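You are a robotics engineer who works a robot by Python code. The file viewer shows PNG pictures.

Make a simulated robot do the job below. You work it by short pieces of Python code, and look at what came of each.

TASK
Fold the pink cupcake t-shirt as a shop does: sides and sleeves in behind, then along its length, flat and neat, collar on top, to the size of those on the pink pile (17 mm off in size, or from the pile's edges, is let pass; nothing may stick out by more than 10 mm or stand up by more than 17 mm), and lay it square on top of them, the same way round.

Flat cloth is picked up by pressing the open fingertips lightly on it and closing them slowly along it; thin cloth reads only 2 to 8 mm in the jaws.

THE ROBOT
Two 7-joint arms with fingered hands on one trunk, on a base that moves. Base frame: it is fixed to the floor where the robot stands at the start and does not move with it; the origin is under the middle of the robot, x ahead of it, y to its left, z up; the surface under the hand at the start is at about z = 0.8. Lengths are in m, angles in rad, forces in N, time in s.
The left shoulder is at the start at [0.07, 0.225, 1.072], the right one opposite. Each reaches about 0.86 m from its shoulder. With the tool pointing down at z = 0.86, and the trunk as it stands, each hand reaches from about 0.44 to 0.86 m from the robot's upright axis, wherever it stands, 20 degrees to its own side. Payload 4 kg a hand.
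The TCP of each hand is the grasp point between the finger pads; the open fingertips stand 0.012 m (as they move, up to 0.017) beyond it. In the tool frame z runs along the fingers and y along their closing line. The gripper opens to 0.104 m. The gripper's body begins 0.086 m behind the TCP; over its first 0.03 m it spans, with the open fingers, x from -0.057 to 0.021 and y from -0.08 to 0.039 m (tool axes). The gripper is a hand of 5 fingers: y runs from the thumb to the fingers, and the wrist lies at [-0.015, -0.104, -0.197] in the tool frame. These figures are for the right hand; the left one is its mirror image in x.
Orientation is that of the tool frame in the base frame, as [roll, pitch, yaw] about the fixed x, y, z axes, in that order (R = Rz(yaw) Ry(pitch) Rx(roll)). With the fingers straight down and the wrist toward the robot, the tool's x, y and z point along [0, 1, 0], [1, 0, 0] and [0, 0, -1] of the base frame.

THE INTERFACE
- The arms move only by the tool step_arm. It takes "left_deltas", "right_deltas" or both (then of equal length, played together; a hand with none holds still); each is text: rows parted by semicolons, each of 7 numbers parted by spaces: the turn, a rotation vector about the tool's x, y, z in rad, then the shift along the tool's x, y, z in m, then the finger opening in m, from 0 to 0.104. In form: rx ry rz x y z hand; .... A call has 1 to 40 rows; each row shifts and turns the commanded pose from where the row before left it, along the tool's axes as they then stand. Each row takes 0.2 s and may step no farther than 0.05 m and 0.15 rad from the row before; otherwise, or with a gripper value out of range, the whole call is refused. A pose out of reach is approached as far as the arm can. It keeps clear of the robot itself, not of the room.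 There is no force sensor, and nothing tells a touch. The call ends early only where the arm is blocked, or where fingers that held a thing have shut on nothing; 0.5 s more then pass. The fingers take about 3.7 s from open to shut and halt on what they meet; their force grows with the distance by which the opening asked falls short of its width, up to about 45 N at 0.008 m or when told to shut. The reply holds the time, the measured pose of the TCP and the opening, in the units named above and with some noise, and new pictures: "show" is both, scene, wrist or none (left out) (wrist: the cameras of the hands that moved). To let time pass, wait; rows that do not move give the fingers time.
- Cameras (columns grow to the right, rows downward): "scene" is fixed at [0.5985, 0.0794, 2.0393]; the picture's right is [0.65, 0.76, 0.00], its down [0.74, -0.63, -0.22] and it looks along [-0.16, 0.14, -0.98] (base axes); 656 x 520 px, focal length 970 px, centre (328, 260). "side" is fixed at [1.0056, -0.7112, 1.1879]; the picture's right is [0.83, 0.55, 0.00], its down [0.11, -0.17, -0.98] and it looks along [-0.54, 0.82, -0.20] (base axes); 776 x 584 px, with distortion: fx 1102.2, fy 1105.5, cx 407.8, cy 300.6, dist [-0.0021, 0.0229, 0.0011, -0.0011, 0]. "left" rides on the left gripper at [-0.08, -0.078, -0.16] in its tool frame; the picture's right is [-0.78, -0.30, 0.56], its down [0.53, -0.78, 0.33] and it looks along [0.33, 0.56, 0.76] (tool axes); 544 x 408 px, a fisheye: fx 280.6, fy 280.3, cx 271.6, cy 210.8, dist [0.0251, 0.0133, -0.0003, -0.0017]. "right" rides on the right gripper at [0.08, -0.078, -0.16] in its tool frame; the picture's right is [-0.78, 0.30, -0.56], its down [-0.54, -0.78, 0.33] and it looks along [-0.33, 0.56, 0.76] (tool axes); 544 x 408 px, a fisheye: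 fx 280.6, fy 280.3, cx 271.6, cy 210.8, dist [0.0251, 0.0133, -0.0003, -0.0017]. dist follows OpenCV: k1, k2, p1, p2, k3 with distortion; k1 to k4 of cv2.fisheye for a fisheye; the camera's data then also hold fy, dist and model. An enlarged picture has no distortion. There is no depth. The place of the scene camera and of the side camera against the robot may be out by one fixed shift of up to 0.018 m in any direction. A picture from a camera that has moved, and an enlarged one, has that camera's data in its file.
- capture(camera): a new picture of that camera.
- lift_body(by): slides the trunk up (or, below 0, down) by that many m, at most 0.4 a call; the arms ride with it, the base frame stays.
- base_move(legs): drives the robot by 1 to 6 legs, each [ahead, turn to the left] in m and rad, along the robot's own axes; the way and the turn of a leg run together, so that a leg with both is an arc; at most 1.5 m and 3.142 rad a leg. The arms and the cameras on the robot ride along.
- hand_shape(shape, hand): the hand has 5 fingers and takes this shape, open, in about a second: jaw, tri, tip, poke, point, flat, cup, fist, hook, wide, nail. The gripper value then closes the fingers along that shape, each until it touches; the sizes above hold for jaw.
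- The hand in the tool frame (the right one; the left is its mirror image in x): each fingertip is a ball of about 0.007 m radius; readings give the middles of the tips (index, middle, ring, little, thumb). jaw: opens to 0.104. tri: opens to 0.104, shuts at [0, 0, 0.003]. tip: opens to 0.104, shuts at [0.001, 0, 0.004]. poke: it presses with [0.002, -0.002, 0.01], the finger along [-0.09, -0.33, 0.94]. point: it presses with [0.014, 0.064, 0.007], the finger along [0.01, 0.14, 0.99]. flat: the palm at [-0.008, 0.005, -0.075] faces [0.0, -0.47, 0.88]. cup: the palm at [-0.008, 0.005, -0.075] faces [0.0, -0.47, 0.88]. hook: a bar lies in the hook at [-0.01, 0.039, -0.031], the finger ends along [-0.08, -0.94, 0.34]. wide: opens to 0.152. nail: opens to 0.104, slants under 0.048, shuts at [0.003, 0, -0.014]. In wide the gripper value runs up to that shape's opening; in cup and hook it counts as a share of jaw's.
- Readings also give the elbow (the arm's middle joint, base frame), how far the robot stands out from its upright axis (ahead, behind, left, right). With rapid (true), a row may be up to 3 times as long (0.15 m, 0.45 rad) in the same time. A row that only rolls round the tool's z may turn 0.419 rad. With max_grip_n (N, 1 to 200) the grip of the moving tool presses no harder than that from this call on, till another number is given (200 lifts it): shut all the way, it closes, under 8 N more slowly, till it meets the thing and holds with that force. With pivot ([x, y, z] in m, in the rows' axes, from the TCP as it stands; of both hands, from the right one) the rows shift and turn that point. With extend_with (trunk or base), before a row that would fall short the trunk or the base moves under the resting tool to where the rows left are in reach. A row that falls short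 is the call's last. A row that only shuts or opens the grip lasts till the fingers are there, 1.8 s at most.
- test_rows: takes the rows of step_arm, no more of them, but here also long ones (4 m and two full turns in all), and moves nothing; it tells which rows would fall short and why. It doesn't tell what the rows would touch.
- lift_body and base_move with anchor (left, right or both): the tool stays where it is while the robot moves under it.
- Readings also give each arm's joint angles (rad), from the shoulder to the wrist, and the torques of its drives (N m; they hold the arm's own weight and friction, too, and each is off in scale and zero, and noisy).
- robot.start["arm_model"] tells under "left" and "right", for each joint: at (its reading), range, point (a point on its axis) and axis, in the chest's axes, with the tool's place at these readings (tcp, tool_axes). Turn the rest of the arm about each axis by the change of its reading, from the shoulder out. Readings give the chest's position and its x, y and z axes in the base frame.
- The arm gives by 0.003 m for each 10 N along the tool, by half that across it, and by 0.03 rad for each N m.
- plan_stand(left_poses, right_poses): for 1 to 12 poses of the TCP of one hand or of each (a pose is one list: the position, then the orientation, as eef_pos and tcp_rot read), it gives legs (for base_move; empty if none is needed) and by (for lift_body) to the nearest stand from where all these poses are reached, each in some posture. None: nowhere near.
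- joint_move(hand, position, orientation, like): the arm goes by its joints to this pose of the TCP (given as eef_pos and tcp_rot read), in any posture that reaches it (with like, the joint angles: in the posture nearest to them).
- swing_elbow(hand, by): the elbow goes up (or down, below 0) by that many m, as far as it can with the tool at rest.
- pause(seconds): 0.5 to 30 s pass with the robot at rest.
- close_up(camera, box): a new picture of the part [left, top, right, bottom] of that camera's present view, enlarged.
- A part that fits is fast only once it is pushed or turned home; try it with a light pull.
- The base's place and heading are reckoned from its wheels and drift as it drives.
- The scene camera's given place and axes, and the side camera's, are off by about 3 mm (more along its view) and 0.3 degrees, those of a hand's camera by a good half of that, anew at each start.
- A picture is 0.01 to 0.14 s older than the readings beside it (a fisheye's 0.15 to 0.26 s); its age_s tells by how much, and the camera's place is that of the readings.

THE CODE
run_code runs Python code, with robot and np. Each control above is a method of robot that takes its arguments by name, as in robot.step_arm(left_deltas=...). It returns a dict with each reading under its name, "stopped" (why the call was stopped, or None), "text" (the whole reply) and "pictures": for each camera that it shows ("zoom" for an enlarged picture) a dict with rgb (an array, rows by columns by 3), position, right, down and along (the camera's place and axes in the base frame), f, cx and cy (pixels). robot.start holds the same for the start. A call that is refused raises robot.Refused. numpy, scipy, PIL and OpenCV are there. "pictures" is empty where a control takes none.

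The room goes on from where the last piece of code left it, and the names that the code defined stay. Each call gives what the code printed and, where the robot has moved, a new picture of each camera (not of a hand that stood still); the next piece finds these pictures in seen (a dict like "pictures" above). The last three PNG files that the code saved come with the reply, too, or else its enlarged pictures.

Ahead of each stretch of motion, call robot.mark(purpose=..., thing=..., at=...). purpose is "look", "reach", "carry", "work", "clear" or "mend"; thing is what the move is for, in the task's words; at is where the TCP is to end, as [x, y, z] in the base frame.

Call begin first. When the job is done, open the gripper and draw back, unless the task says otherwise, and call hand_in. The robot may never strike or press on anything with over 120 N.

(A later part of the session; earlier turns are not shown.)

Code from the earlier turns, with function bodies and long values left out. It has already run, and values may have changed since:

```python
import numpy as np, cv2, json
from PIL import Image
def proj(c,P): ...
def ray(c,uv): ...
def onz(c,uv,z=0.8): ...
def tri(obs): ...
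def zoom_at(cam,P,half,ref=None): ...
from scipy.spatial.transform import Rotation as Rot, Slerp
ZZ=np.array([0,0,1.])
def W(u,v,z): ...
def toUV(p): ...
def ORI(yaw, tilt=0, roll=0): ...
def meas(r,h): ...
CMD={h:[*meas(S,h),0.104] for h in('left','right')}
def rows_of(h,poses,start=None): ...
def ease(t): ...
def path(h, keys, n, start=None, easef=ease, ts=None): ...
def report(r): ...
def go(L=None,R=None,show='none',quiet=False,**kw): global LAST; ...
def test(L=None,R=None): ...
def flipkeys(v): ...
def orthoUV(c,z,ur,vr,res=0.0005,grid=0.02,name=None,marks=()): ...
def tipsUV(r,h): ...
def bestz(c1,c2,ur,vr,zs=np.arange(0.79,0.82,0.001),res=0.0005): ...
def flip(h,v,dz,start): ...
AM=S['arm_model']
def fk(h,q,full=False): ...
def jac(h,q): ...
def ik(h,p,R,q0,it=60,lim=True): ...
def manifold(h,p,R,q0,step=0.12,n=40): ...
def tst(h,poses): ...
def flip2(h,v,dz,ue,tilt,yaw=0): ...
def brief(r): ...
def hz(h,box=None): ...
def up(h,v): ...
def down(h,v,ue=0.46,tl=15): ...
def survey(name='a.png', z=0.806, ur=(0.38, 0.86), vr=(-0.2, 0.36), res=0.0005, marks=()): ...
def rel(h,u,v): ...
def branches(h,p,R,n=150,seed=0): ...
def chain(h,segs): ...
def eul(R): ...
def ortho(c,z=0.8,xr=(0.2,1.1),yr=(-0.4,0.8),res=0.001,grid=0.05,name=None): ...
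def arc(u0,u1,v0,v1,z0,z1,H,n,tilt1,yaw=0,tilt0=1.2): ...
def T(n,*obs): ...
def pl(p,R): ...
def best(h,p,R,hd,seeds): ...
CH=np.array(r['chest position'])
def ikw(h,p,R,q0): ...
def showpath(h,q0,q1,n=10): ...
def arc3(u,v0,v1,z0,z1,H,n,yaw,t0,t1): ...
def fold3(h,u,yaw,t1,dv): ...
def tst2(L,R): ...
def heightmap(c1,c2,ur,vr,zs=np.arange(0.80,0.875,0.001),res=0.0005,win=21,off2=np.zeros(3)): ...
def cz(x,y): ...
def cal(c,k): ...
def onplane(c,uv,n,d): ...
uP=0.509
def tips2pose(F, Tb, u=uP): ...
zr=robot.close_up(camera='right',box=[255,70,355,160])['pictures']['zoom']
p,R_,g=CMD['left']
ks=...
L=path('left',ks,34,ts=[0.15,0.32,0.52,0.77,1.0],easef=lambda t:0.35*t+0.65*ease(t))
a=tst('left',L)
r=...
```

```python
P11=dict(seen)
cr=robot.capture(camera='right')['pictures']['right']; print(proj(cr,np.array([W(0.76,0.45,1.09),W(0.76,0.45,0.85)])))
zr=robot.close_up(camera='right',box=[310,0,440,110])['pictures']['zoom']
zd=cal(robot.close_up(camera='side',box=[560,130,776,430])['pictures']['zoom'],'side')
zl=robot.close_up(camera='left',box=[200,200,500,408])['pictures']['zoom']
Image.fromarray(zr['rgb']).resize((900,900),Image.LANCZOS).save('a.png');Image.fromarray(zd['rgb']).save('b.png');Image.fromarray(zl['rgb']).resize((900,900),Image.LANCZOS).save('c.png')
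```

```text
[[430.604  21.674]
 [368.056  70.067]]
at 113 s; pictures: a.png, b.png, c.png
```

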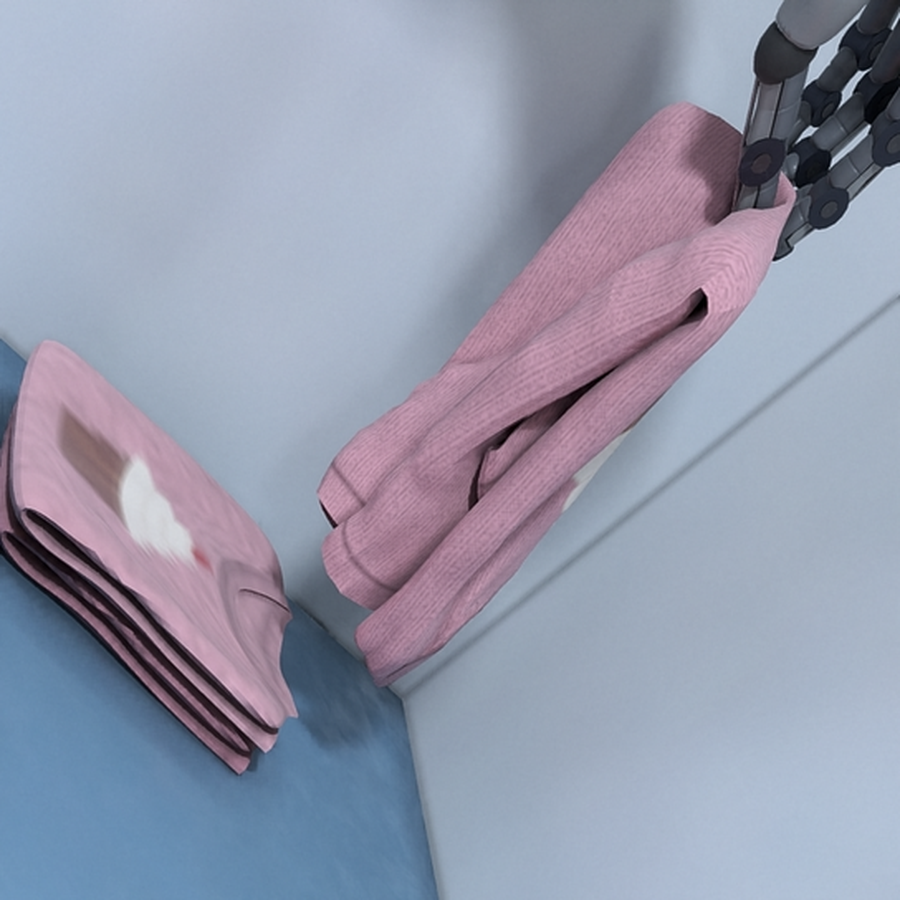

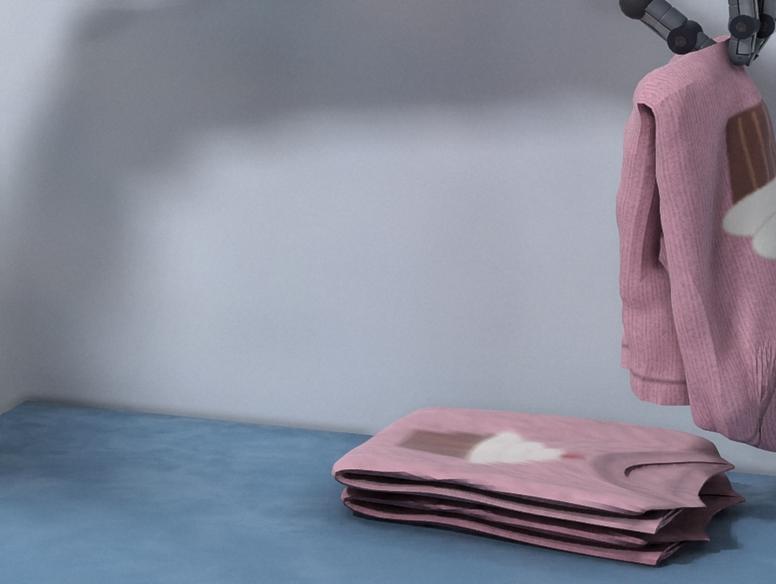

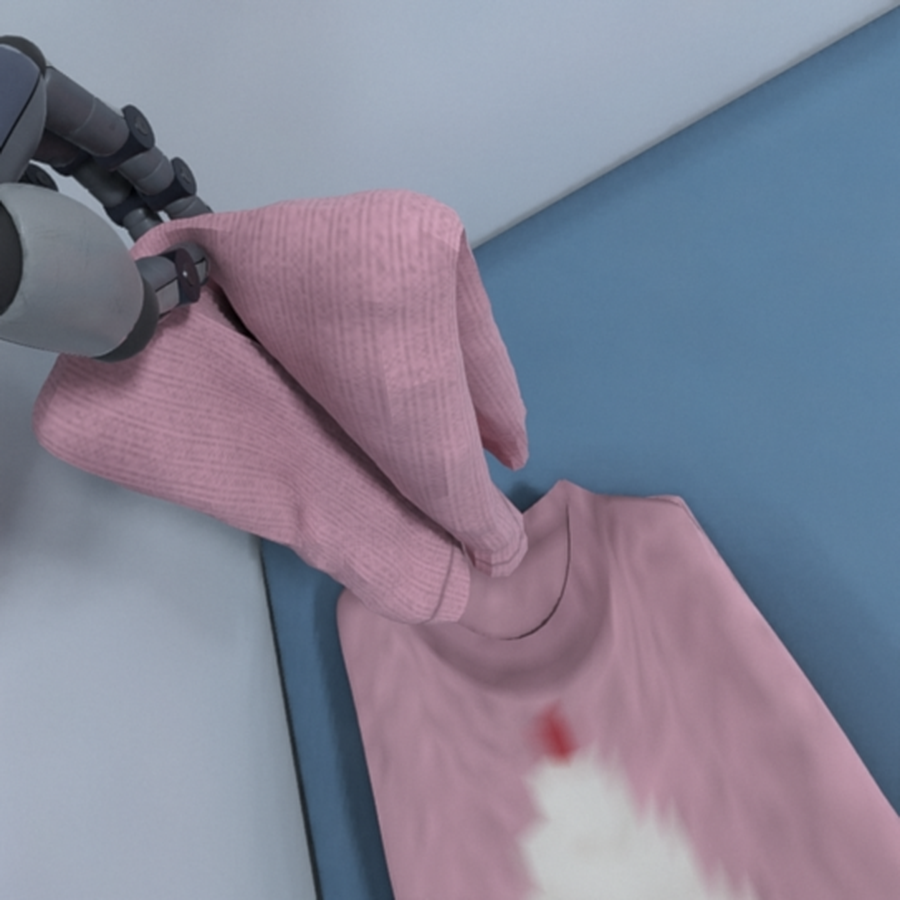

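```python
def two(C,tilt,yaw=-4,beta=60,sL=0.055,sR=-0.068):
    Rl=ORI(yaw,tilt); e1=Rl[:,0]; c=W(*C)
    return (c+sL*e1,Rl),(c+sR*e1,Rl@Rot.from_euler('y',np.radians(beta)).as_matrix())
KP=[((0.54,0.21,0.87),-28),((0.58,0.23,1.07),5),((0.75,0.452,1.07),45),((0.66,0.458,0.96),40),((0.568,0.464,0.865),35)]
def best2(h,p,R,hd,dz,seeds):
    Q=Rot.from_euler('z',np.radians(hd)).as_matrix(); rg=np.array(AM[h]['range']); bm=(-1,None,None); c=CH+ZZ*dz
    for s in seeds:
        q,e=ik(h,Q.T@(p-c),Q.T@R,s)
        if e<1e-3:
            for q in manifold(h,Q.T@(p-c),Q.T@R,q,0.25,10):
                m=np.minimum(q-rg[:,0],rg[:,1]-q).min()
                if m>bm[0]: bm=(m,q,toUV(Q@jac(h,q)[3][3]+c))
    return bm
for hd,dz in((24,0),(28,0),(28,-0.06),(32,-0.06)):
    print('heading',hd,dz)
    for C,t in KP:
        l,r_=two(C,t)
        a=best2('left',*l,hd,dz,[[1.5,0.8,-1.6,1.2,1.1,-1.0,0.9],[1.5,0.8,-1.6,1.0,0,0.5,1.5]]); b=best2('right',*r_,hd,dz,[[1.5,0.1,-1.6,1.2,1.1,-1.0,0.9],[1.5,0.1,-1.6,1.0,2.0,-0.5,0]])
        print('  L %.2f'%a[0],a[1],a[2],' R %.2f'%b[0],b[1])
```

```text
heading 24 0
  L 0.74 [ 1.63   0.432 -1.785  1.28   1.599 -1.269  0.525] [0.278 0.43  1.142]  R 0.62 [ 0.479  0.338 -0.549  1.893  0.655 -1.205  1.651]
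  L 0.91 [ 1.903  0.67  -1.652  1.59   1.395 -1.093  0.682] [0.211 0.484 1.215]  R 0.51 [ 0.793  0.22  -0.521  2.002  0.396 -1.323  1.488]
  L 0.71 [ 1.504  0.612 -1.351  0.744  2.153 -0.303 -0.759] [0.239 0.475 1.114]  R 0.14 [ 1.461 -0.257 -1.644  0.422  2.308  0.349 -0.076]
  L 0.87 [ 1.483  0.921 -1.699  1.209 -0.54   0.042  2.124] [0.155 0.532 1.107]  R 0.28 [ 1.24  -0.117 -1.592  0.895  2.478  0.656 -0.416]
  L 1.06 [ 1.143  1.124 -1.473  1.449  0.375 -0.014  1.049] [0.08  0.552 1.063]  R 0.27 [ 0.984 -0.13  -1.551  1.036 -0.783 -0.807  2.663]
heading 28 0
  L 0.72 [ 1.62   0.314 -1.778  1.183  1.616 -1.272  0.474] [0.271 0.417 1.14 ]  R 0.56 [ 0.33   0.181 -0.28   1.954  0.56  -1.352  1.462]
  L 0.92 [ 1.89   0.562 -1.645  1.516  1.417 -1.07   0.649] [0.205 0.474 1.218]  R 0.45 [ 0.665  0.052 -0.279  2.065  0.298 -1.446  1.249]
  L 0.54 [ 1.458  0.428 -1.107  0.575  2.001 -0.405 -0.84 ] [0.246 0.448 1.102]  R 0.33 [ 1.442 -0.072 -1.56   0.666  2.479  0.431 -0.347]
  L 0.88 [ 1.471  0.796 -1.674  1.125 -0.551  0.074  2.121] [0.154 0.524 1.102]  R 0.39 [ 1.141 -0.007 -1.398  1.014  2.439  0.653 -0.594]
  L 1.13 [ 1.04   0.996 -1.275  1.388  1.502 -0.112 -0.186] [0.072 0.543 1.034]  R 0.37 [ 1.039 -0.034 -1.628  1.129  2.44   0.902 -0.449]
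heading 28 -0.06
  L 0.66 [ 1.8    0.298 -1.902  1.186  1.808 -1.274  0.447] [0.267 0.411 1.135]  R 0.50 [ 0.499  0.313 -0.384  2.017  0.661 -1.423  1.671]
  L 0.85 [ 1.972  0.524 -1.597  1.42   1.514 -1.16   0.569] [0.205 0.463 1.183]  R 0.48 [ 0.94   0.294 -0.473  2.035  0.485 -1.465  1.559]
  L 0.49 [ 1.65   0.426 -1.451  0.522  2.309 -0.41  -0.835] [0.248 0.446 1.095]  R 0.35 [ 1.54  -0.053 -1.541  0.711 -0.417 -0.411  2.584]
  L 1.13 [ 1.181  0.734 -0.91   1.163  1.388 -0.467 -0.245] [0.156 0.511 0.982]  R 0.43 [ 1.364  0.035 -1.599  1.115 -0.425 -0.749  2.569]
  L 1.05 [ 1.301  1.059 -1.495  1.467  1.344 -0.143  0.116] [0.069 0.554 1.022]  R 0.41 [ 1.139  0.008 -1.599  1.277 -0.539 -0.949  2.557]
heading 32 -0.06
  L 0.60 [ 1.701  0.199 -1.732  1.08   1.685 -1.369  0.407] [0.26  0.402 1.108]  R 0.44 [ 0.418  0.289 -0.245  2.077  0.629 -1.488  1.619]
  L 0.82 [ 1.958  0.417 -1.586  1.339  1.535 -1.139  0.528] [0.198 0.452 1.185]  R 0.42 [ 0.868  0.271 -0.337  2.095  0.442 -1.549  1.477]
  L -1.00 None None  R 0.49 [ 1.495  0.087 -1.442  0.868 -0.366 -0.473  2.423]
  L 1.03 [ 1.332  0.659 -1.172  1.069  1.589 -0.368 -0.312] [0.151 0.51  1.011]  R 0.54 [ 1.278  0.143 -1.456  1.214 -0.45  -0.767  2.434]
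  L 1.11 [ 1.241  0.934 -1.378  1.4    1.438 -0.208 -0.048] [0.066 0.546 1.003]  R 0.50 [ 1.036  0.098 -1.448  1.357 -0.594 -0.945  2.438]
at 113 s; pictures: none, as the robot has not moved
```

```python
vC=0.205
ks=[(W(0.62,0.34,1.10),ORI(-4,10),0),(W(0.45,0.225,1.085),ORI(-4,-16),0),(W(0.375,vC,1.045),ORI(-4,-32),0)]
L=path('left',ks,20,easef=lambda t:0.3*t+0.7*ease(t))
L+=path('left',[(W(0.41,vC,1.015),ORI(-4,-34),0),(W(0.49,vC,0.935),ORI(-4,-35),0),(W(0.565,vC,0.872),ORI(-4,-32),0)],18,start=L[-1],easef=lambda t:0.4*t+0.6*ease(t))
test(L); a=tst('left',L)
if a=='OK':
    robot.mark(purpose='mend',thing='folded pink cupcake t-shirt, rest it on the table to take the fold with both hands',at=L[-1][0].tolist())
    r=go(L); zc=survey(z=0.82,ur=(0.30,0.66),vr=(0.04,0.38),res=0.0004)
    Image.fromarray(robot.close_up(camera='side',box=[330,320,630,520])['pictures']['zoom']['rgb']).save('b.png')
```

```text
left max step 0.0328 max turn 0.077
every row is in reach
left fingertips at the last pose, as now bent (base frame): [[0.531, 0.287, 0.864], [0.53, 0.304, 0.864], [0.526, 0.321, 0.87], [0.532, 0.337, 0.879], [0.519, 0.293, 0.874]]
t 121.0 stopped None
left uvz [0.564 0.204 0.872] err mm [-0.7 -1.2 -0.1] rot err [ 0.     0.    -0.001] open 0.006 elbow [0.331 0.388 1.167]
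   q [1.721, 0.428, -1.944, 1.265, 1.749, -1.25, 0.607] tau [20.5, -0.12, 7.01, -0.68, -0.1, 0.3, 0.03]
   tips [[-0.0066, 0.0095, 0.0037], [0.0108, 0.0096, 0.0035], [0.0283, 0.005, 0.0001], [0.0013, -0.0047, 0.001]] low z [0.857 0.857 0.862 0.872 0.867]
right uvz [ 0.4  -0.24  0.96] err mm [-0.1 -0.5 -0.1] rot err [ 0.004  0.002 -0.002] open 0.0966 elbow [ 0.149 -0.541  1.133]
   q [1.19, 1.593, -1.089, 2.222, -1.138, 1.108, 2.51] tau [7.94, 4.82, 5.43, 0.26, 0.58, -0.53, -0.08]
   tips [[0.006, 0.0567, 0.0034], [-0.0111, 0.0573, 0.0042], [-0.0284, 0.0576, 0.0017], [0.0, -0.0578, 0.0028]] low z [0.949 0.949 0.951 0.971 0.95 ]
at 121 s; pictures: scene, left, side, a.png, b.png
```

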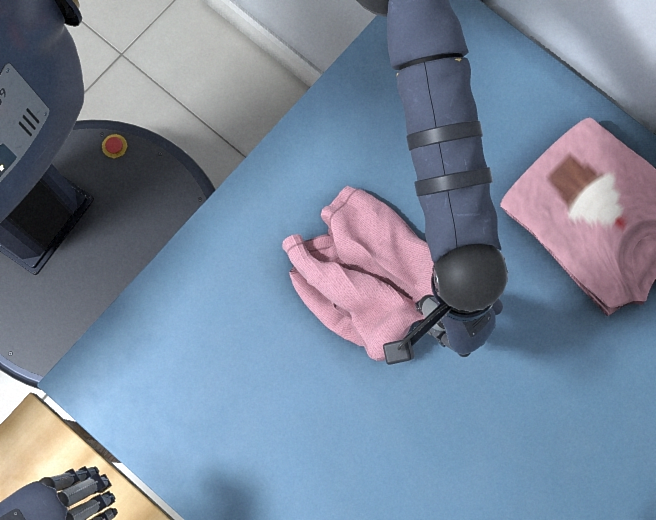

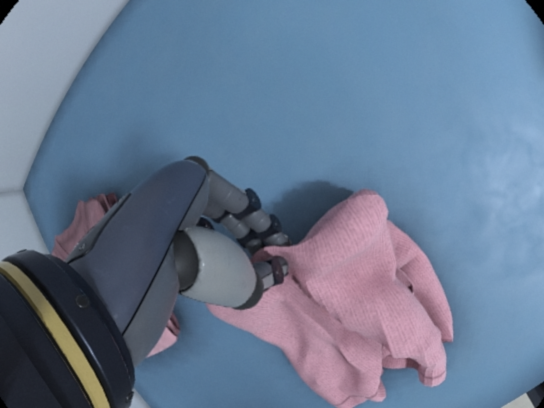

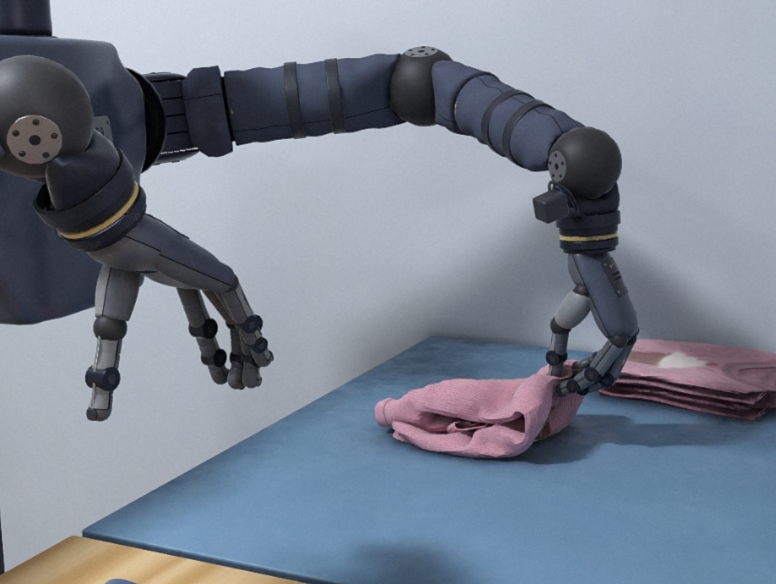

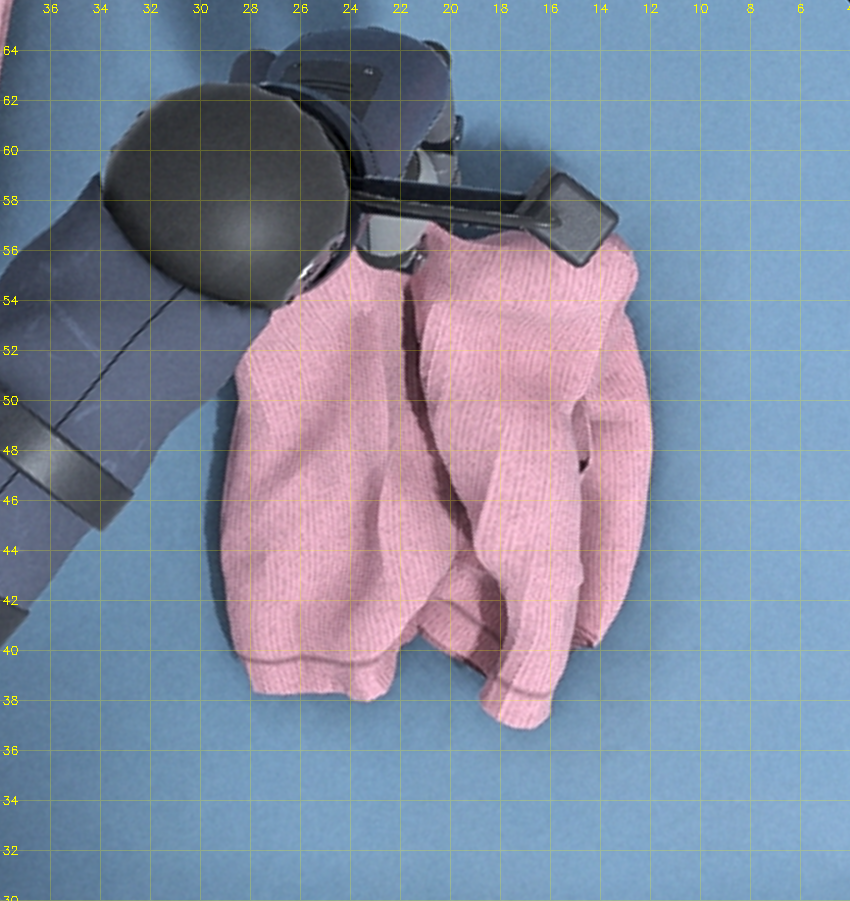

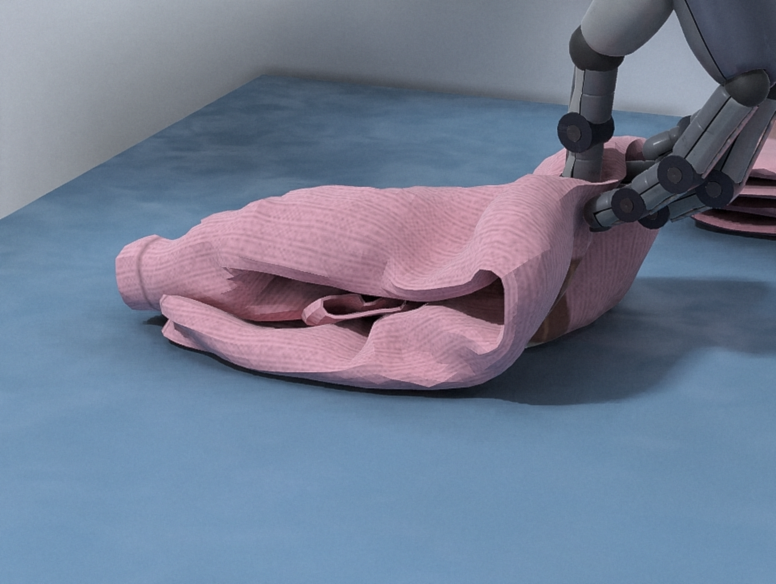

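```python
zs=cal(robot.close_up(camera='scene',box=[330,290,430,375])['pictures']['zoom'],'scene')
zd=cal(robot.close_up(camera='side',box=[470,355,600,465])['pictures']['zoom'],'side')
zl=robot.close_up(camera='left',box=[200,170,460,400])['pictures']['zoom']
zr=robot.close_up(camera='right',box=[225,20,365,150])['pictures']['zoom']
Image.fromarray(zs['rgb']).save('a.png');Image.fromarray(zd['rgb']).save('b.png');Image.fromarray(np.hstack([zl['rgb'],zr['rgb']])).resize((1632,816),Image.LANCZOS).save('c.png')
```

```text
at 121 s; pictures: a.png, b.png, c.png
```

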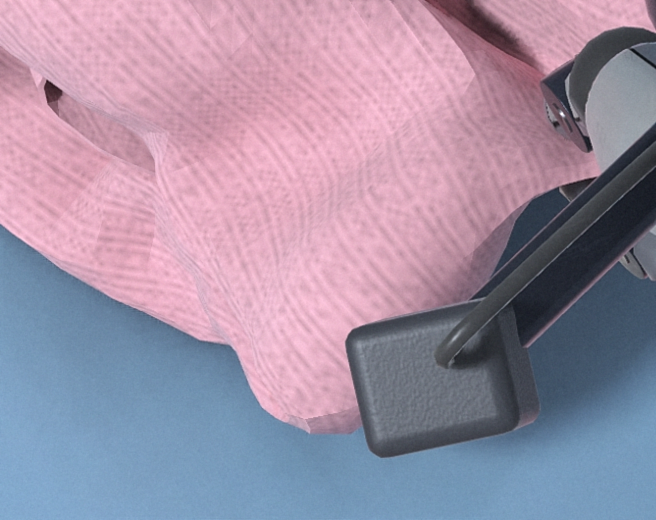

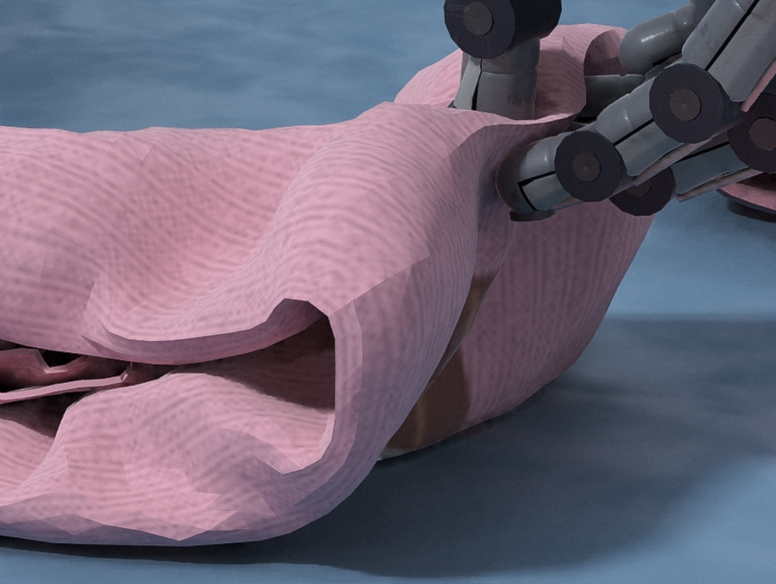

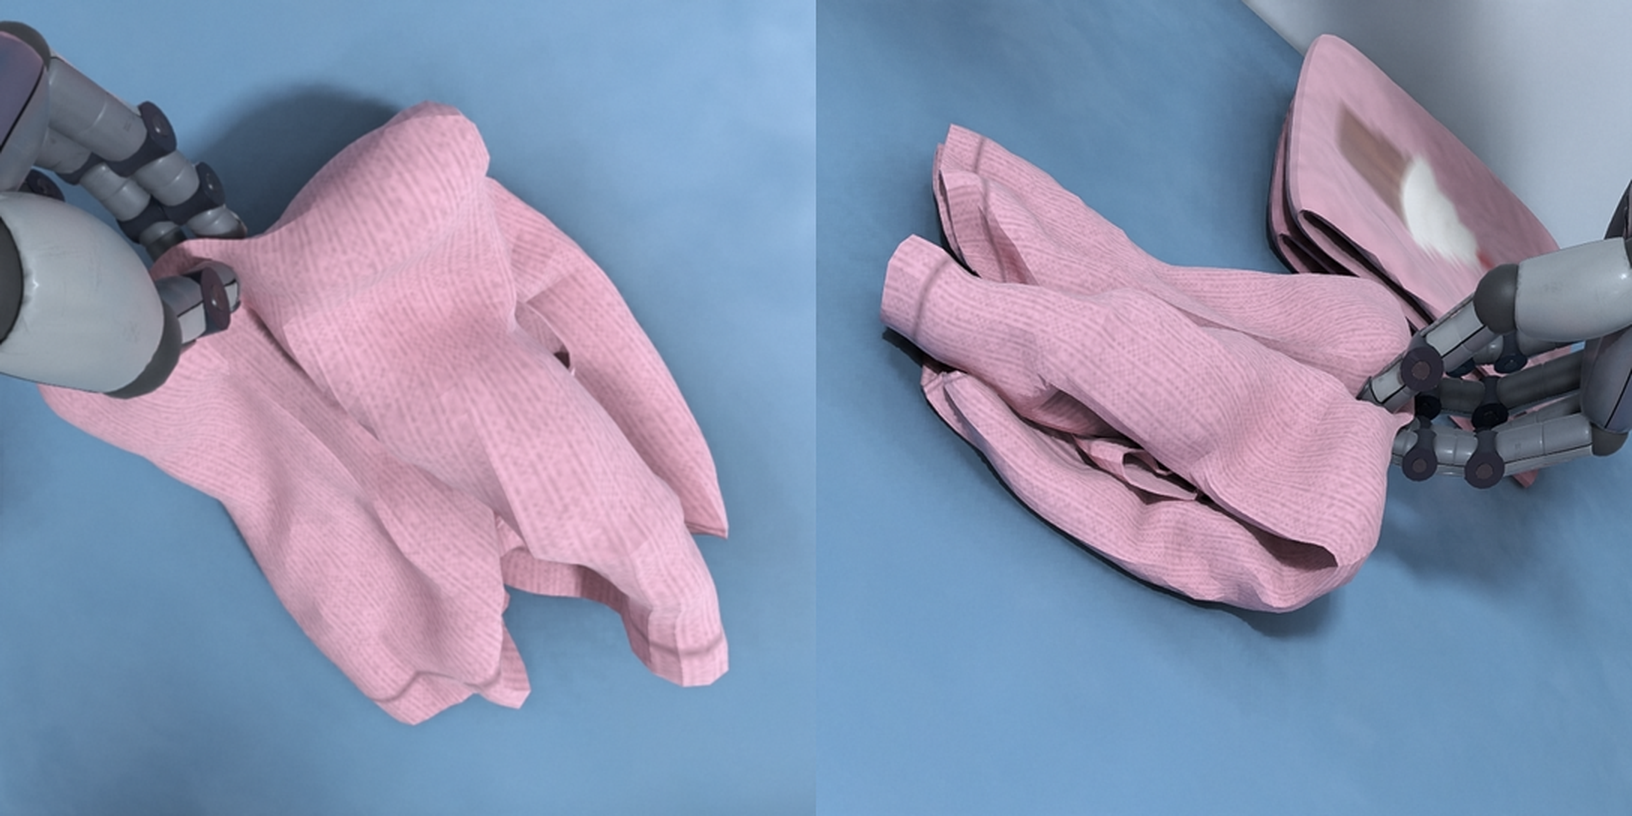

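```python
T('apex',(zd,(335,312)),(zs,(308,431)),(zl,(430/1.5,103/1.5)),(zr,cz(1360,570)))
T('top edge',(zd,(287,300)),(zs,(268,412)),(zl,(470/1.5,118/1.5)),(zr,cz(1335,552)))
T('top edge2',(zd,(105,330)),(zs,(160,140)),(zr,cz(1197,470)))
T('chest edge',(zd,(300,510)),(zr,cz(1285,605)))
T('left corner',(zd,(590,28)),(zr,cz(1385,290)),(zl,(45/1.5,390/1.5)))
T('hem R',(zr,cz(890,265)),(zl,(725/1.5,672/1.5)))
T('hem L',(zr,cz(950,125)),(zl,(412/1.5,722/1.5)))
```

```text
apex [0.562 0.124 0.857] [[27.3, -5.5], [8.5, -14.1], [15.1, 4.6], [-1.0, 4.7]]
top edge [0.552 0.122 0.858] [[18.8, -1.8], [1.4, -17.7], [10.4, 10.4], [4.1, 10.0]]
top edge2 [0.5   0.152 0.837] [[-9.1, -2.7], [4.1, -9.1], [2.1, 4.9]]
chest edge [0.552 0.129 0.82 ] [[13.4, -27.2], [-7.7, 6.4]]
left corner [0.563 0.277 0.873] [[6.0, -1.4], [0.5, 4.8], [0.9, 6.9]]
hem R [0.372 0.166 0.827] [[0.4, 2.8], [0.5, 3.3]]
hem L [0.382 0.272 0.821] [[0.2, 5.5], [-0.3, 5.8]]
at 121 s; pictures: none, as the robot has not moved
```

```python
robot.mark(purpose='reach',thing='folded pink cupcake t-shirt, right corner of the fold',at=W(0.552,0.141,0.852).tolist())
r=robot.base_move(legs=[[0.0,float(np.radians(11.5))]],anchor='left'); LAST=r
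CH=np.array(r['chest position']); CQ=np.array(r['chest axes']).T
print(r['robot x, y, heading'],CH)
CMD['right']=[*meas(r,'right'),0.1]
report(r)
def RB(tilt,beta,yaw=-4): return ORI(yaw,tilt)@Rot.from_euler('y',np.radians(beta)).as_matrix()
def tipsat(p,R_,g):
    y=g/2+0.007; return np.array([toUV(p+R_@np.array(t)) for t in([0.006,y,0.004],[-0.011,y,0.004],[-0.028,y,0],[-0.043,y+0.003,-0.012],[0,-y,0.003])])
Rg=RB(-25,55); pg=W(0.552,0.141,0.853)
print(tipsat(pg,Rg,0.05)); print(tipsat(pg,Rg,0.005)); print('z',toUV(Rg[:,2]),'wrist',toUV(pg+Rg@np.array([-0.015,-0.104,-0.197])))
pre=pg-Rg[:,2]*0.075+ZZ*0.01; print('pre',toUV(pre))
def branchesw(h,p,R,n=120):
    rg=np.array(AM[h]['range']); rs=np.random.RandomState(0); out=[]
    for _ in range(n):
        q,e=ikw(h,p,R,rs.uniform(rg[:,0],rg[:,1]))
        if e<1e-4: out.append((np.minimum(q-rg[:,0],rg[:,1]-q).min(),q))
    out.sort(key=lambda x:-x[0]); keep=[]
    for m,q in out:
        if all(np.abs(q-k[1]).max()>0.5 for k in keep): keep.append((m,q))
    return keep
B=branchesw('right',pre,Rg)
for m,q in B[:10]: print(round(m,2),q,toUV(CQ@jac('right',q)[3][3]+CH))
```

```text
[-0.0004, 0.0024, 0.487] [ 0.    -0.     1.128]
t 123.5 stopped None
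left uvz [0.564 0.204 0.873] err mm [-0.6 -0.9  0.8] rot err [ 0.002 -0.003  0.   ] open 0.006 elbow [0.304 0.349 1.148]
   q [1.649, 0.087, -1.866, 0.948, 1.772, -1.306, 0.443] tau [20.66, 0.07, 6.15, -0.7, 0.01, 0.22, 0.03]
   tips [[-0.0066, 0.0095, 0.0037], [0.0108, 0.0096, 0.0035], [0.0283, 0.005, 0.0001], [0.0013, -0.0047, 0.001]] low z [0.858 0.858 0.863 0.873 0.867]
right uvz [ 0.44  -0.155  0.96 ] err mm [0. 0. 0.] rot err [0. 0. 0.] open 0.0966 elbow [ 0.253 -0.502  1.134]
   q [1.182, 1.599, -1.084, 2.225, -1.136, 1.098, 2.505] tau [8.07, 4.78, 5.4, 0.3, 0.62, -0.36, 0.0]
   tips [[0.006, 0.0567, 0.0034], [-0.0111, 0.0573, 0.0042], [-0.0284, 0.0576, 0.0017], [0.0, -0.0578, 0.0028]] low z [0.95  0.949 0.952 0.972 0.95 ]
[[0.583 0.146 0.842]
 [0.576 0.136 0.829]
 [0.57  0.124 0.819]
 [0.569 0.105 0.813]
 [0.523 0.146 0.865]]
[[0.562 0.147 0.851]
 [0.556 0.138 0.839]
 [0.55  0.125 0.828]
 [0.549 0.107 0.822]
 [0.543 0.144 0.855]]
z [-0.185  0.834 -0.52 ] wrist [ 0.489 -0.025  0.988]
pre [0.566 0.078 0.902]
0.55 [ 0.491  0.54  -0.387  1.962 -2.31   1.298 -1.59 ] [ 0.333 -0.298  0.884]
0.55 [ 0.568  0.668 -0.536  1.962  0.89  -1.183  1.656] [ 0.349 -0.328  0.914]
0.55 [ 0.955  0.927 -1.093  1.962 -2.152  0.864 -1.215] [ 0.387 -0.375  1.013]
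0.55 [ 0.967  0.931 -1.108  1.962  0.99  -0.856  1.933] [ 0.388 -0.376  1.015]
0.55 [ 1.677  0.938 -2.     1.962  0.942 -0.486  2.336] [ 0.417 -0.368  1.142]
0.4 [ 0.396  0.112 -0.029  1.962  0.586 -1.602  1.199] [ 0.287 -0.18   0.833]
0.35 [ 1.845  0.876 -2.22   1.962 -2.293  0.386 -0.617] [ 0.422 -0.353  1.177]
0.21 [ 0.4   -0.025  0.072  1.961 -2.653  1.677 -2.068] [ 0.275 -0.139  0.832]
0.06 [ 2.042  0.737 -2.506  1.962 -2.662  0.255 -0.098] [ 0.425 -0.32   1.229]
0.01 [ 2.031  0.749 -2.488  1.962  0.521 -0.262  2.991] [ 0.425 -0.323  1.225]
at 124 s; pictures: scene, right, side
```

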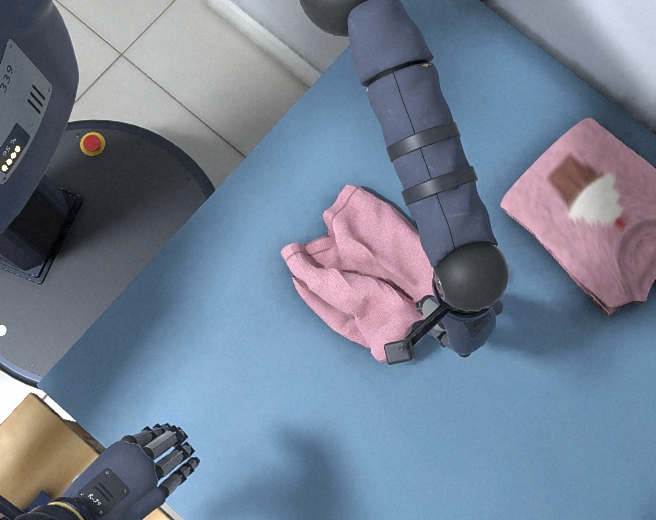

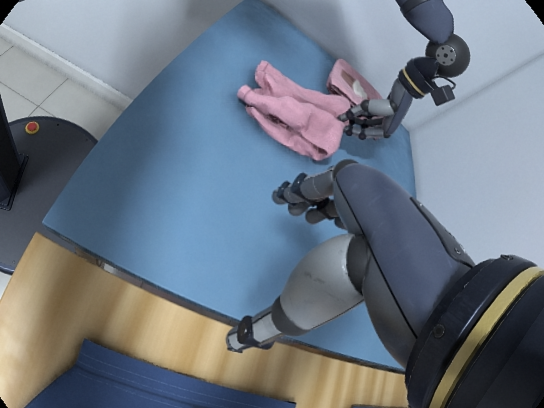

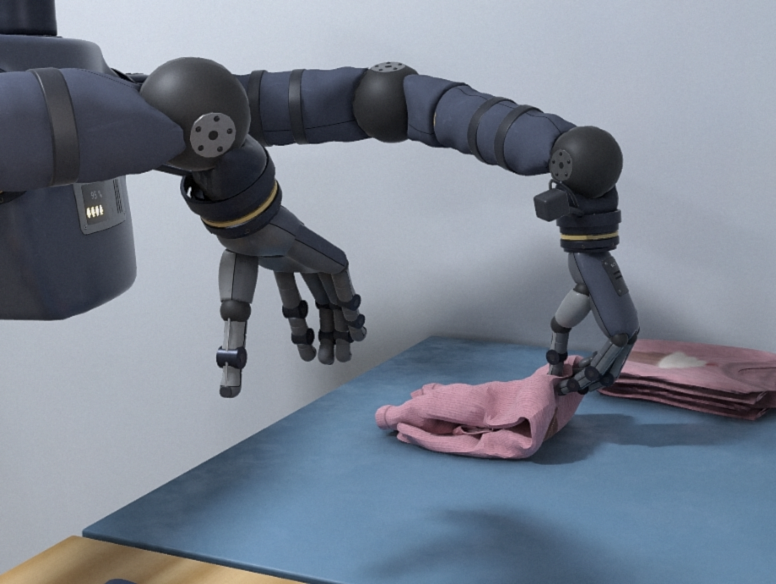

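```python
Rg=RB(-25,52); pre=W(0.565,0.045,0.925)
qA,e=ikw('right',pre,Rg,[1.3,0.95,-1.55,1.96,1.0,-0.68,2.1]); print(qA,e)
showpath('right',LAST['right_joint angles'],qA,10)
```

```text
[ 1.397  1.073 -1.554  1.999  1.172 -0.72   1.949] 8.892460506595147e-08
  tcp [ 0.44  -0.155  0.96 ] elbow [ 0.253 -0.502  1.134] cam [ 0.355 -0.229  1.12 ] tool z [ 0.  0. -1.]
  tcp [ 0.433 -0.095  0.989] elbow [ 0.268 -0.496  1.127] cam [ 0.362 -0.21   1.129] tool z [-0.09  0.28 -0.96]
  tcp [ 0.437 -0.047  1.026] elbow [ 0.283 -0.489  1.121] cam [ 0.372 -0.191  1.141] tool z [-0.16  0.51 -0.84]
  tcp [ 0.454 -0.013  1.062] elbow [ 0.298 -0.481  1.115] cam [ 0.387 -0.172  1.153] tool z [-0.2   0.69 -0.69]
  tcp [0.482 0.01  1.089] elbow [ 0.312 -0.472  1.11 ] cam [ 0.407 -0.153  1.165] tool z [-0.2   0.82 -0.54]
  tcp [0.518 0.025 1.1  ] elbow [ 0.326 -0.462  1.106] cam [ 0.432 -0.134  1.174] tool z [-0.15  0.89 -0.42]
  tcp [0.554 0.034 1.092] elbow [ 0.34  -0.452  1.103] cam [ 0.46  -0.115  1.177] tool z [-0.1   0.93 -0.36]
  tcp [0.582 0.04  1.065] elbow [ 0.354 -0.441  1.101] cam [ 0.491 -0.096  1.171] tool z [-0.05  0.93 -0.36]
  tcp [0.596 0.044 1.023] elbow [ 0.366 -0.429  1.099] cam [ 0.519 -0.075  1.157] tool z [-0.04  0.91 -0.41]
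  tcp [0.59  0.046 0.973] elbow [ 0.379 -0.416  1.098] cam [ 0.542 -0.054  1.134] tool z [-0.09  0.87 -0.48]
  tcp [0.565 0.045 0.925] elbow [ 0.39  -0.403  1.098] cam [ 0.557 -0.031  1.104] tool z [-0.2   0.8  -0.56]
at 124 s; pictures: none, as the robot has not moved
```

```python
r=robot.joint_move(hand='right',position=pre.tolist(),orientation=eul(Rg),like=qA.tolist()); LAST=r
CMD['right']=[pre,Rg,0.1]; print(r['stopped'])
L=path('left',[(W(0.558,vC,0.895),ORI(-4,-28),0)],7); R=path('right',[(W(0.560,0.066,0.922),Rg,0.05)],7)
a=tst2(L,R); print(a)
if a=='OK':
    r=go(L,R)
    zd=cal(robot.close_up(camera='side',box=[440,320,640,470])['pictures']['zoom'],'side')
    zl=robot.close_up(camera='left',box=[240,130,460,330])['pictures']['zoom']
    zr=robot.close_up(camera='right',box=[150,130,350,340])['pictures']['zoom']
    Image.fromarray(zd['rgb']).save('b.png');Image.fromarray(np.hstack([zl['rgb'],zr['rgb']])).resize((1632,816),Image.LANCZOS).save('c.png')
```

```text
None
OK
t 129.1 stopped None
left uvz [0.557 0.204 0.896] err mm [-0.5 -0.7  0.8] rot err [ 0.009 -0.002  0.   ] open 0.006 elbow [0.294 0.371 1.167]
   q [1.703, 0.162, -1.854, 1.107, 1.733, -1.271, 0.531] tau [20.2, -0.53, 6.94, -1.24, 0.05, 0.24, -0.05]
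   tips [[-0.0066, 0.0095, 0.0037], [0.0108, 0.0096, 0.0035], [0.0283, 0.005, 0.0001], [0.0013, -0.0047, 0.001]] low z [0.881 0.881 0.886 0.896 0.89 ]
right uvz [0.56  0.065 0.922] err mm [ 0.2 -0.6  0.3] rot err [ 0.    -0.002  0.   ] open 0.0492 elbow [ 0.402 -0.388  1.095]
   q [1.391, 1.016, -1.553, 1.998, 1.108, -0.742, 2.025] tau [15.74, 2.9, 6.14, 1.94, -0.24, 0.97, -0.11]
   tips [[0.0064, 0.0303, 0.0037], [-0.0107, 0.0337, 0.0038], [-0.0265, 0.0334, 0.0014], [0.0004, -0.0311, 0.0028]] low z [0.905 0.891 0.881 0.876 0.927]
at 129 s; pictures: scene, right, left, side, b.png, c.png
```

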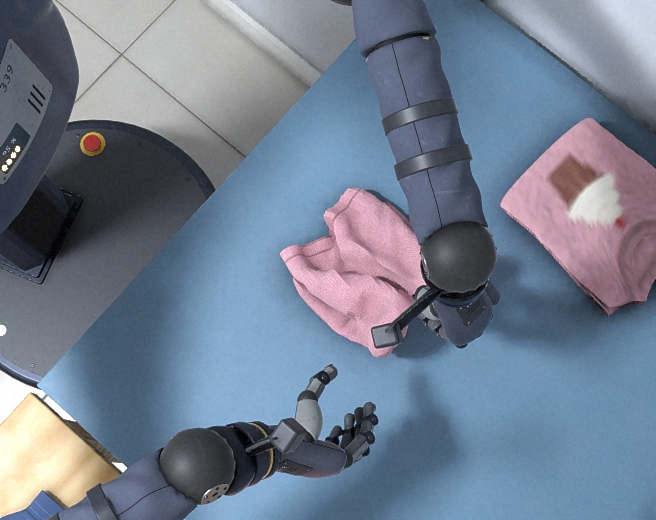

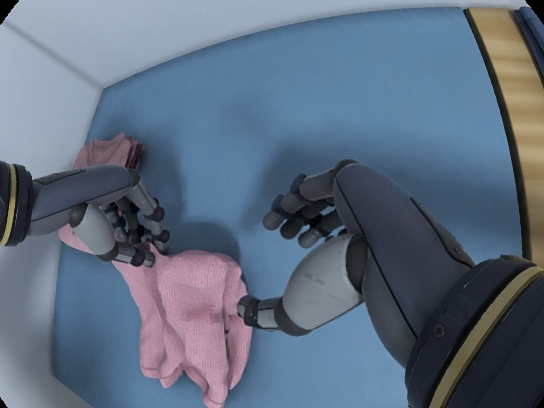

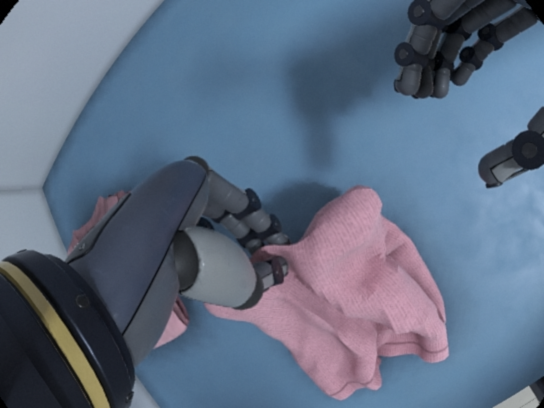

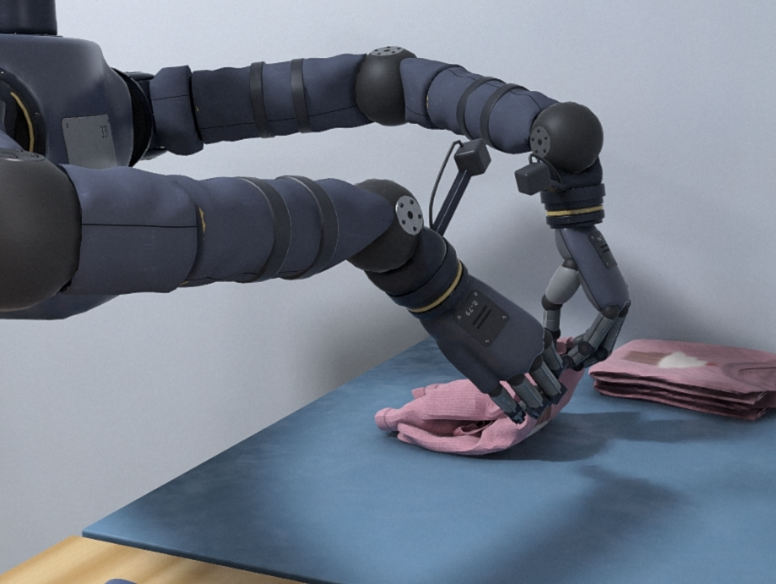

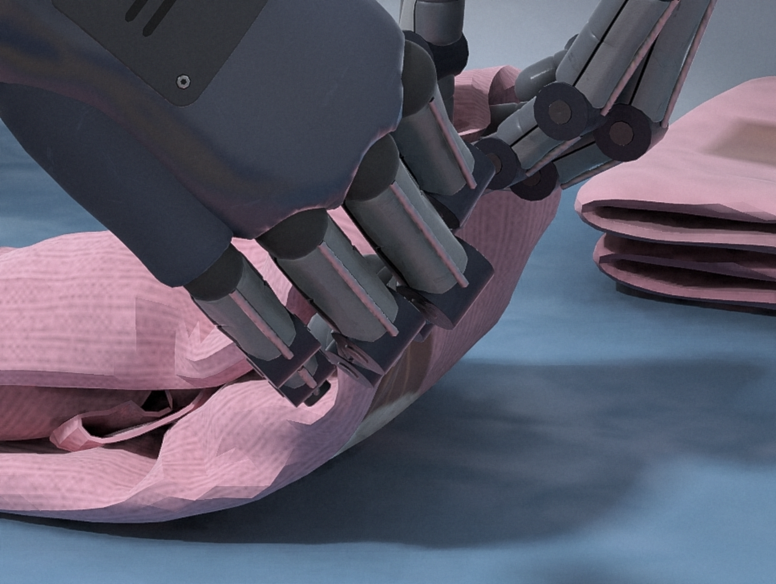

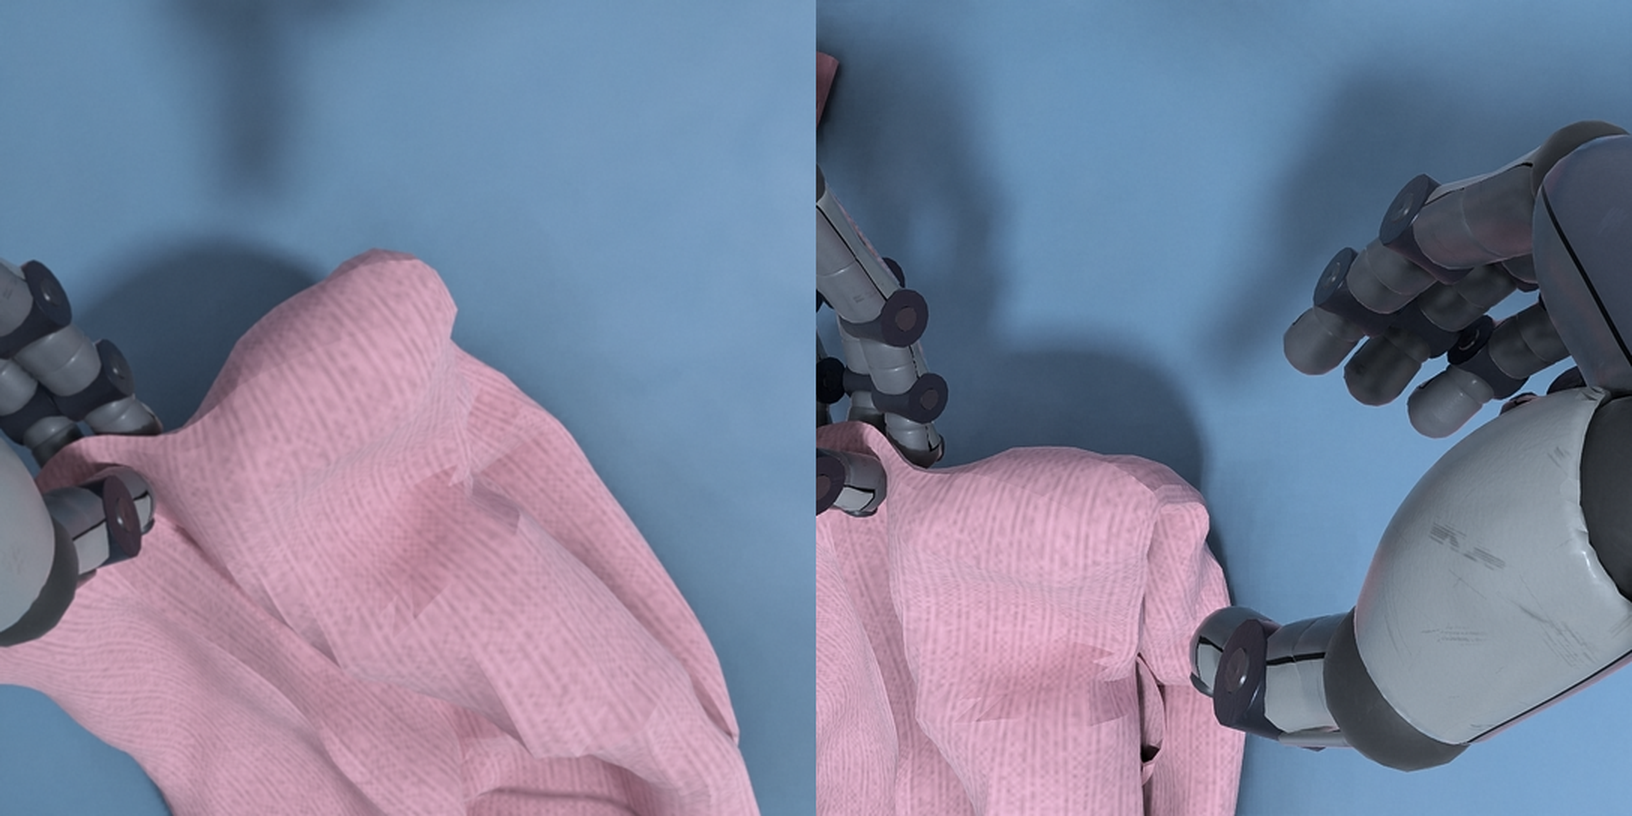

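```python
def cl(x,y): return (x/1.5,y/1.5)
T('apex a',(zl,cl(378,250)),(zr,cz(1168,467)))
T('apex b',(zl,cl(425,265)),(zr,cz(1156,490)))
T('lower edge',(zl,cl(470,490)),(zr,cz(1140,655)))
T('chest edge',(zl,cl(455,340)),(zr,cz(1208,535)))
T('ridge',(zl,cl(250,330)),(zr,cz(1040,447)))
def preview(pg,Rg,g,cams,name):
    ims=[]
    for c in cams:
        im=np.ascontiguousarray(c['rgb'].copy())
        for gg,col in((g,(0,255,0)),(0.005,(0,0,255))):
            for t in tipsat(pg,Rg,gg):
                P=W(*t); uv=proj(c,P); rad=int(c['f']*0.007/((P-c['position'])@c['along']))
                cv2.circle(im,(int(uv[0]),int(uv[1])),rad,col,1)
        ims.append(im)
    Image.fromarray(np.hstack(ims)).resize((1632,816),Image.LANCZOS).save(name)
pg=W(0.540,0.143,0.870); print(tipsat(pg,Rg,0.05)); preview(pg,Rg,0.05,[zl,zr],'c.png')
```

```text
apex a [0.567 0.131 0.861] [[0.6, 0.8], [0.1, -0.8]]
apex b [0.559 0.124 0.876] [[-1.2, -1.7], [-0.3, 1.7]]
lower edge [0.507 0.15  0.833] [[-4.9, -9.3], [-3.3, 8.7]]
chest edge [0.543 0.129 0.837] [[-7.1, -12.4], [-3.4, 11.9]]
ridge [0.569 0.163 0.877] [[0.6, 0.8], [0.1, -0.8]]
[[0.57  0.148 0.859]
 [0.564 0.138 0.846]
 [0.558 0.124 0.836]
 [0.558 0.106 0.831]
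 [0.51  0.147 0.882]]
at 129 s; pictures: c.png
```

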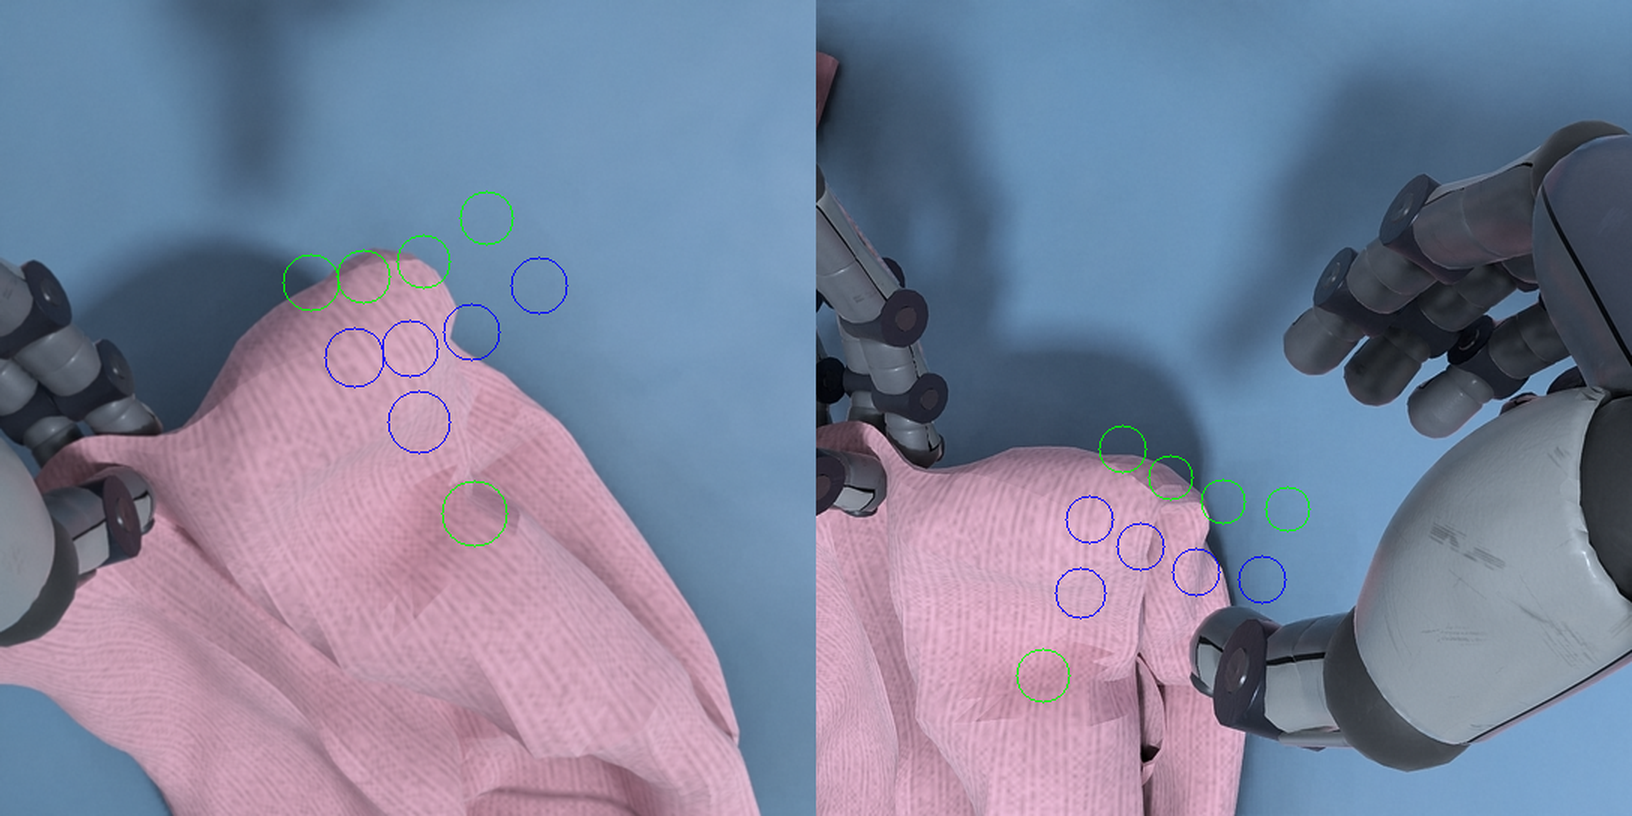

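```python
Rg=RB(-20,60); pg=W(0.551,0.147,0.866); print(tipsat(pg,Rg,0.055))
R=path('right',[(W(0.556,0.10,0.893),Rg,0.056),(pg,Rg,0.055)],8)
a=tst('right',R); print(a)
if a=='OK':
    r=go(R=R)
    zl=robot.close_up(camera='left',box=[240,130,460,330])['pictures']['zoom']
    zr=robot.close_up(camera='right',box=[170,170,340,340])['pictures']['zoom']
    Image.fromarray(np.hstack([zl['rgb'],zr['rgb']])).resize((1632,816),Image.LANCZOS).save('c.png')
```

```text
[[0.585 0.151 0.857]
 [0.579 0.143 0.843]
 [0.574 0.131 0.831]
 [0.573 0.113 0.824]
 [0.518 0.152 0.876]]
OK
t 131.2 stopped None
left uvz [0.557 0.204 0.896] err mm [-0.5 -1.   0.6] rot err [ 0.009 -0.003 -0.   ] open 0.006 elbow [0.294 0.371 1.166]
   q [1.705, 0.162, -1.852, 1.107, 1.735, -1.272, 0.531] tau [20.95, 0.36, 6.93, -1.23, 0.01, 0.27, -0.03]
   tips [[-0.0066, 0.0095, 0.0037], [0.0108, 0.0096, 0.0035], [0.0283, 0.005, 0.0001], [0.0013, -0.0047, 0.001]] low z [0.881 0.881 0.886 0.896 0.89 ]
right uvz [0.551 0.147 0.866] err mm [0.5 0.  0.2] rot err [ 0.001 -0.002  0.002] open 0.0555 elbow [ 0.419 -0.33   1.023]
   q [1.124, 0.789, -1.482, 1.925, 0.524, -0.702, 2.426] tau [17.05, 2.61, 5.63, 3.05, -0.4, 0.86, -0.19]
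   tips [[0.0066, 0.0353, 0.004], [-0.0109, 0.0346, 0.0036], [-0.0269, 0.0355, 0.0011], [0.0001, -0.0358, 0.0025]] low z [0.851 0.837 0.825 0.818 0.87 ]
at 132 s; pictures: scene, right, side, c.png
```

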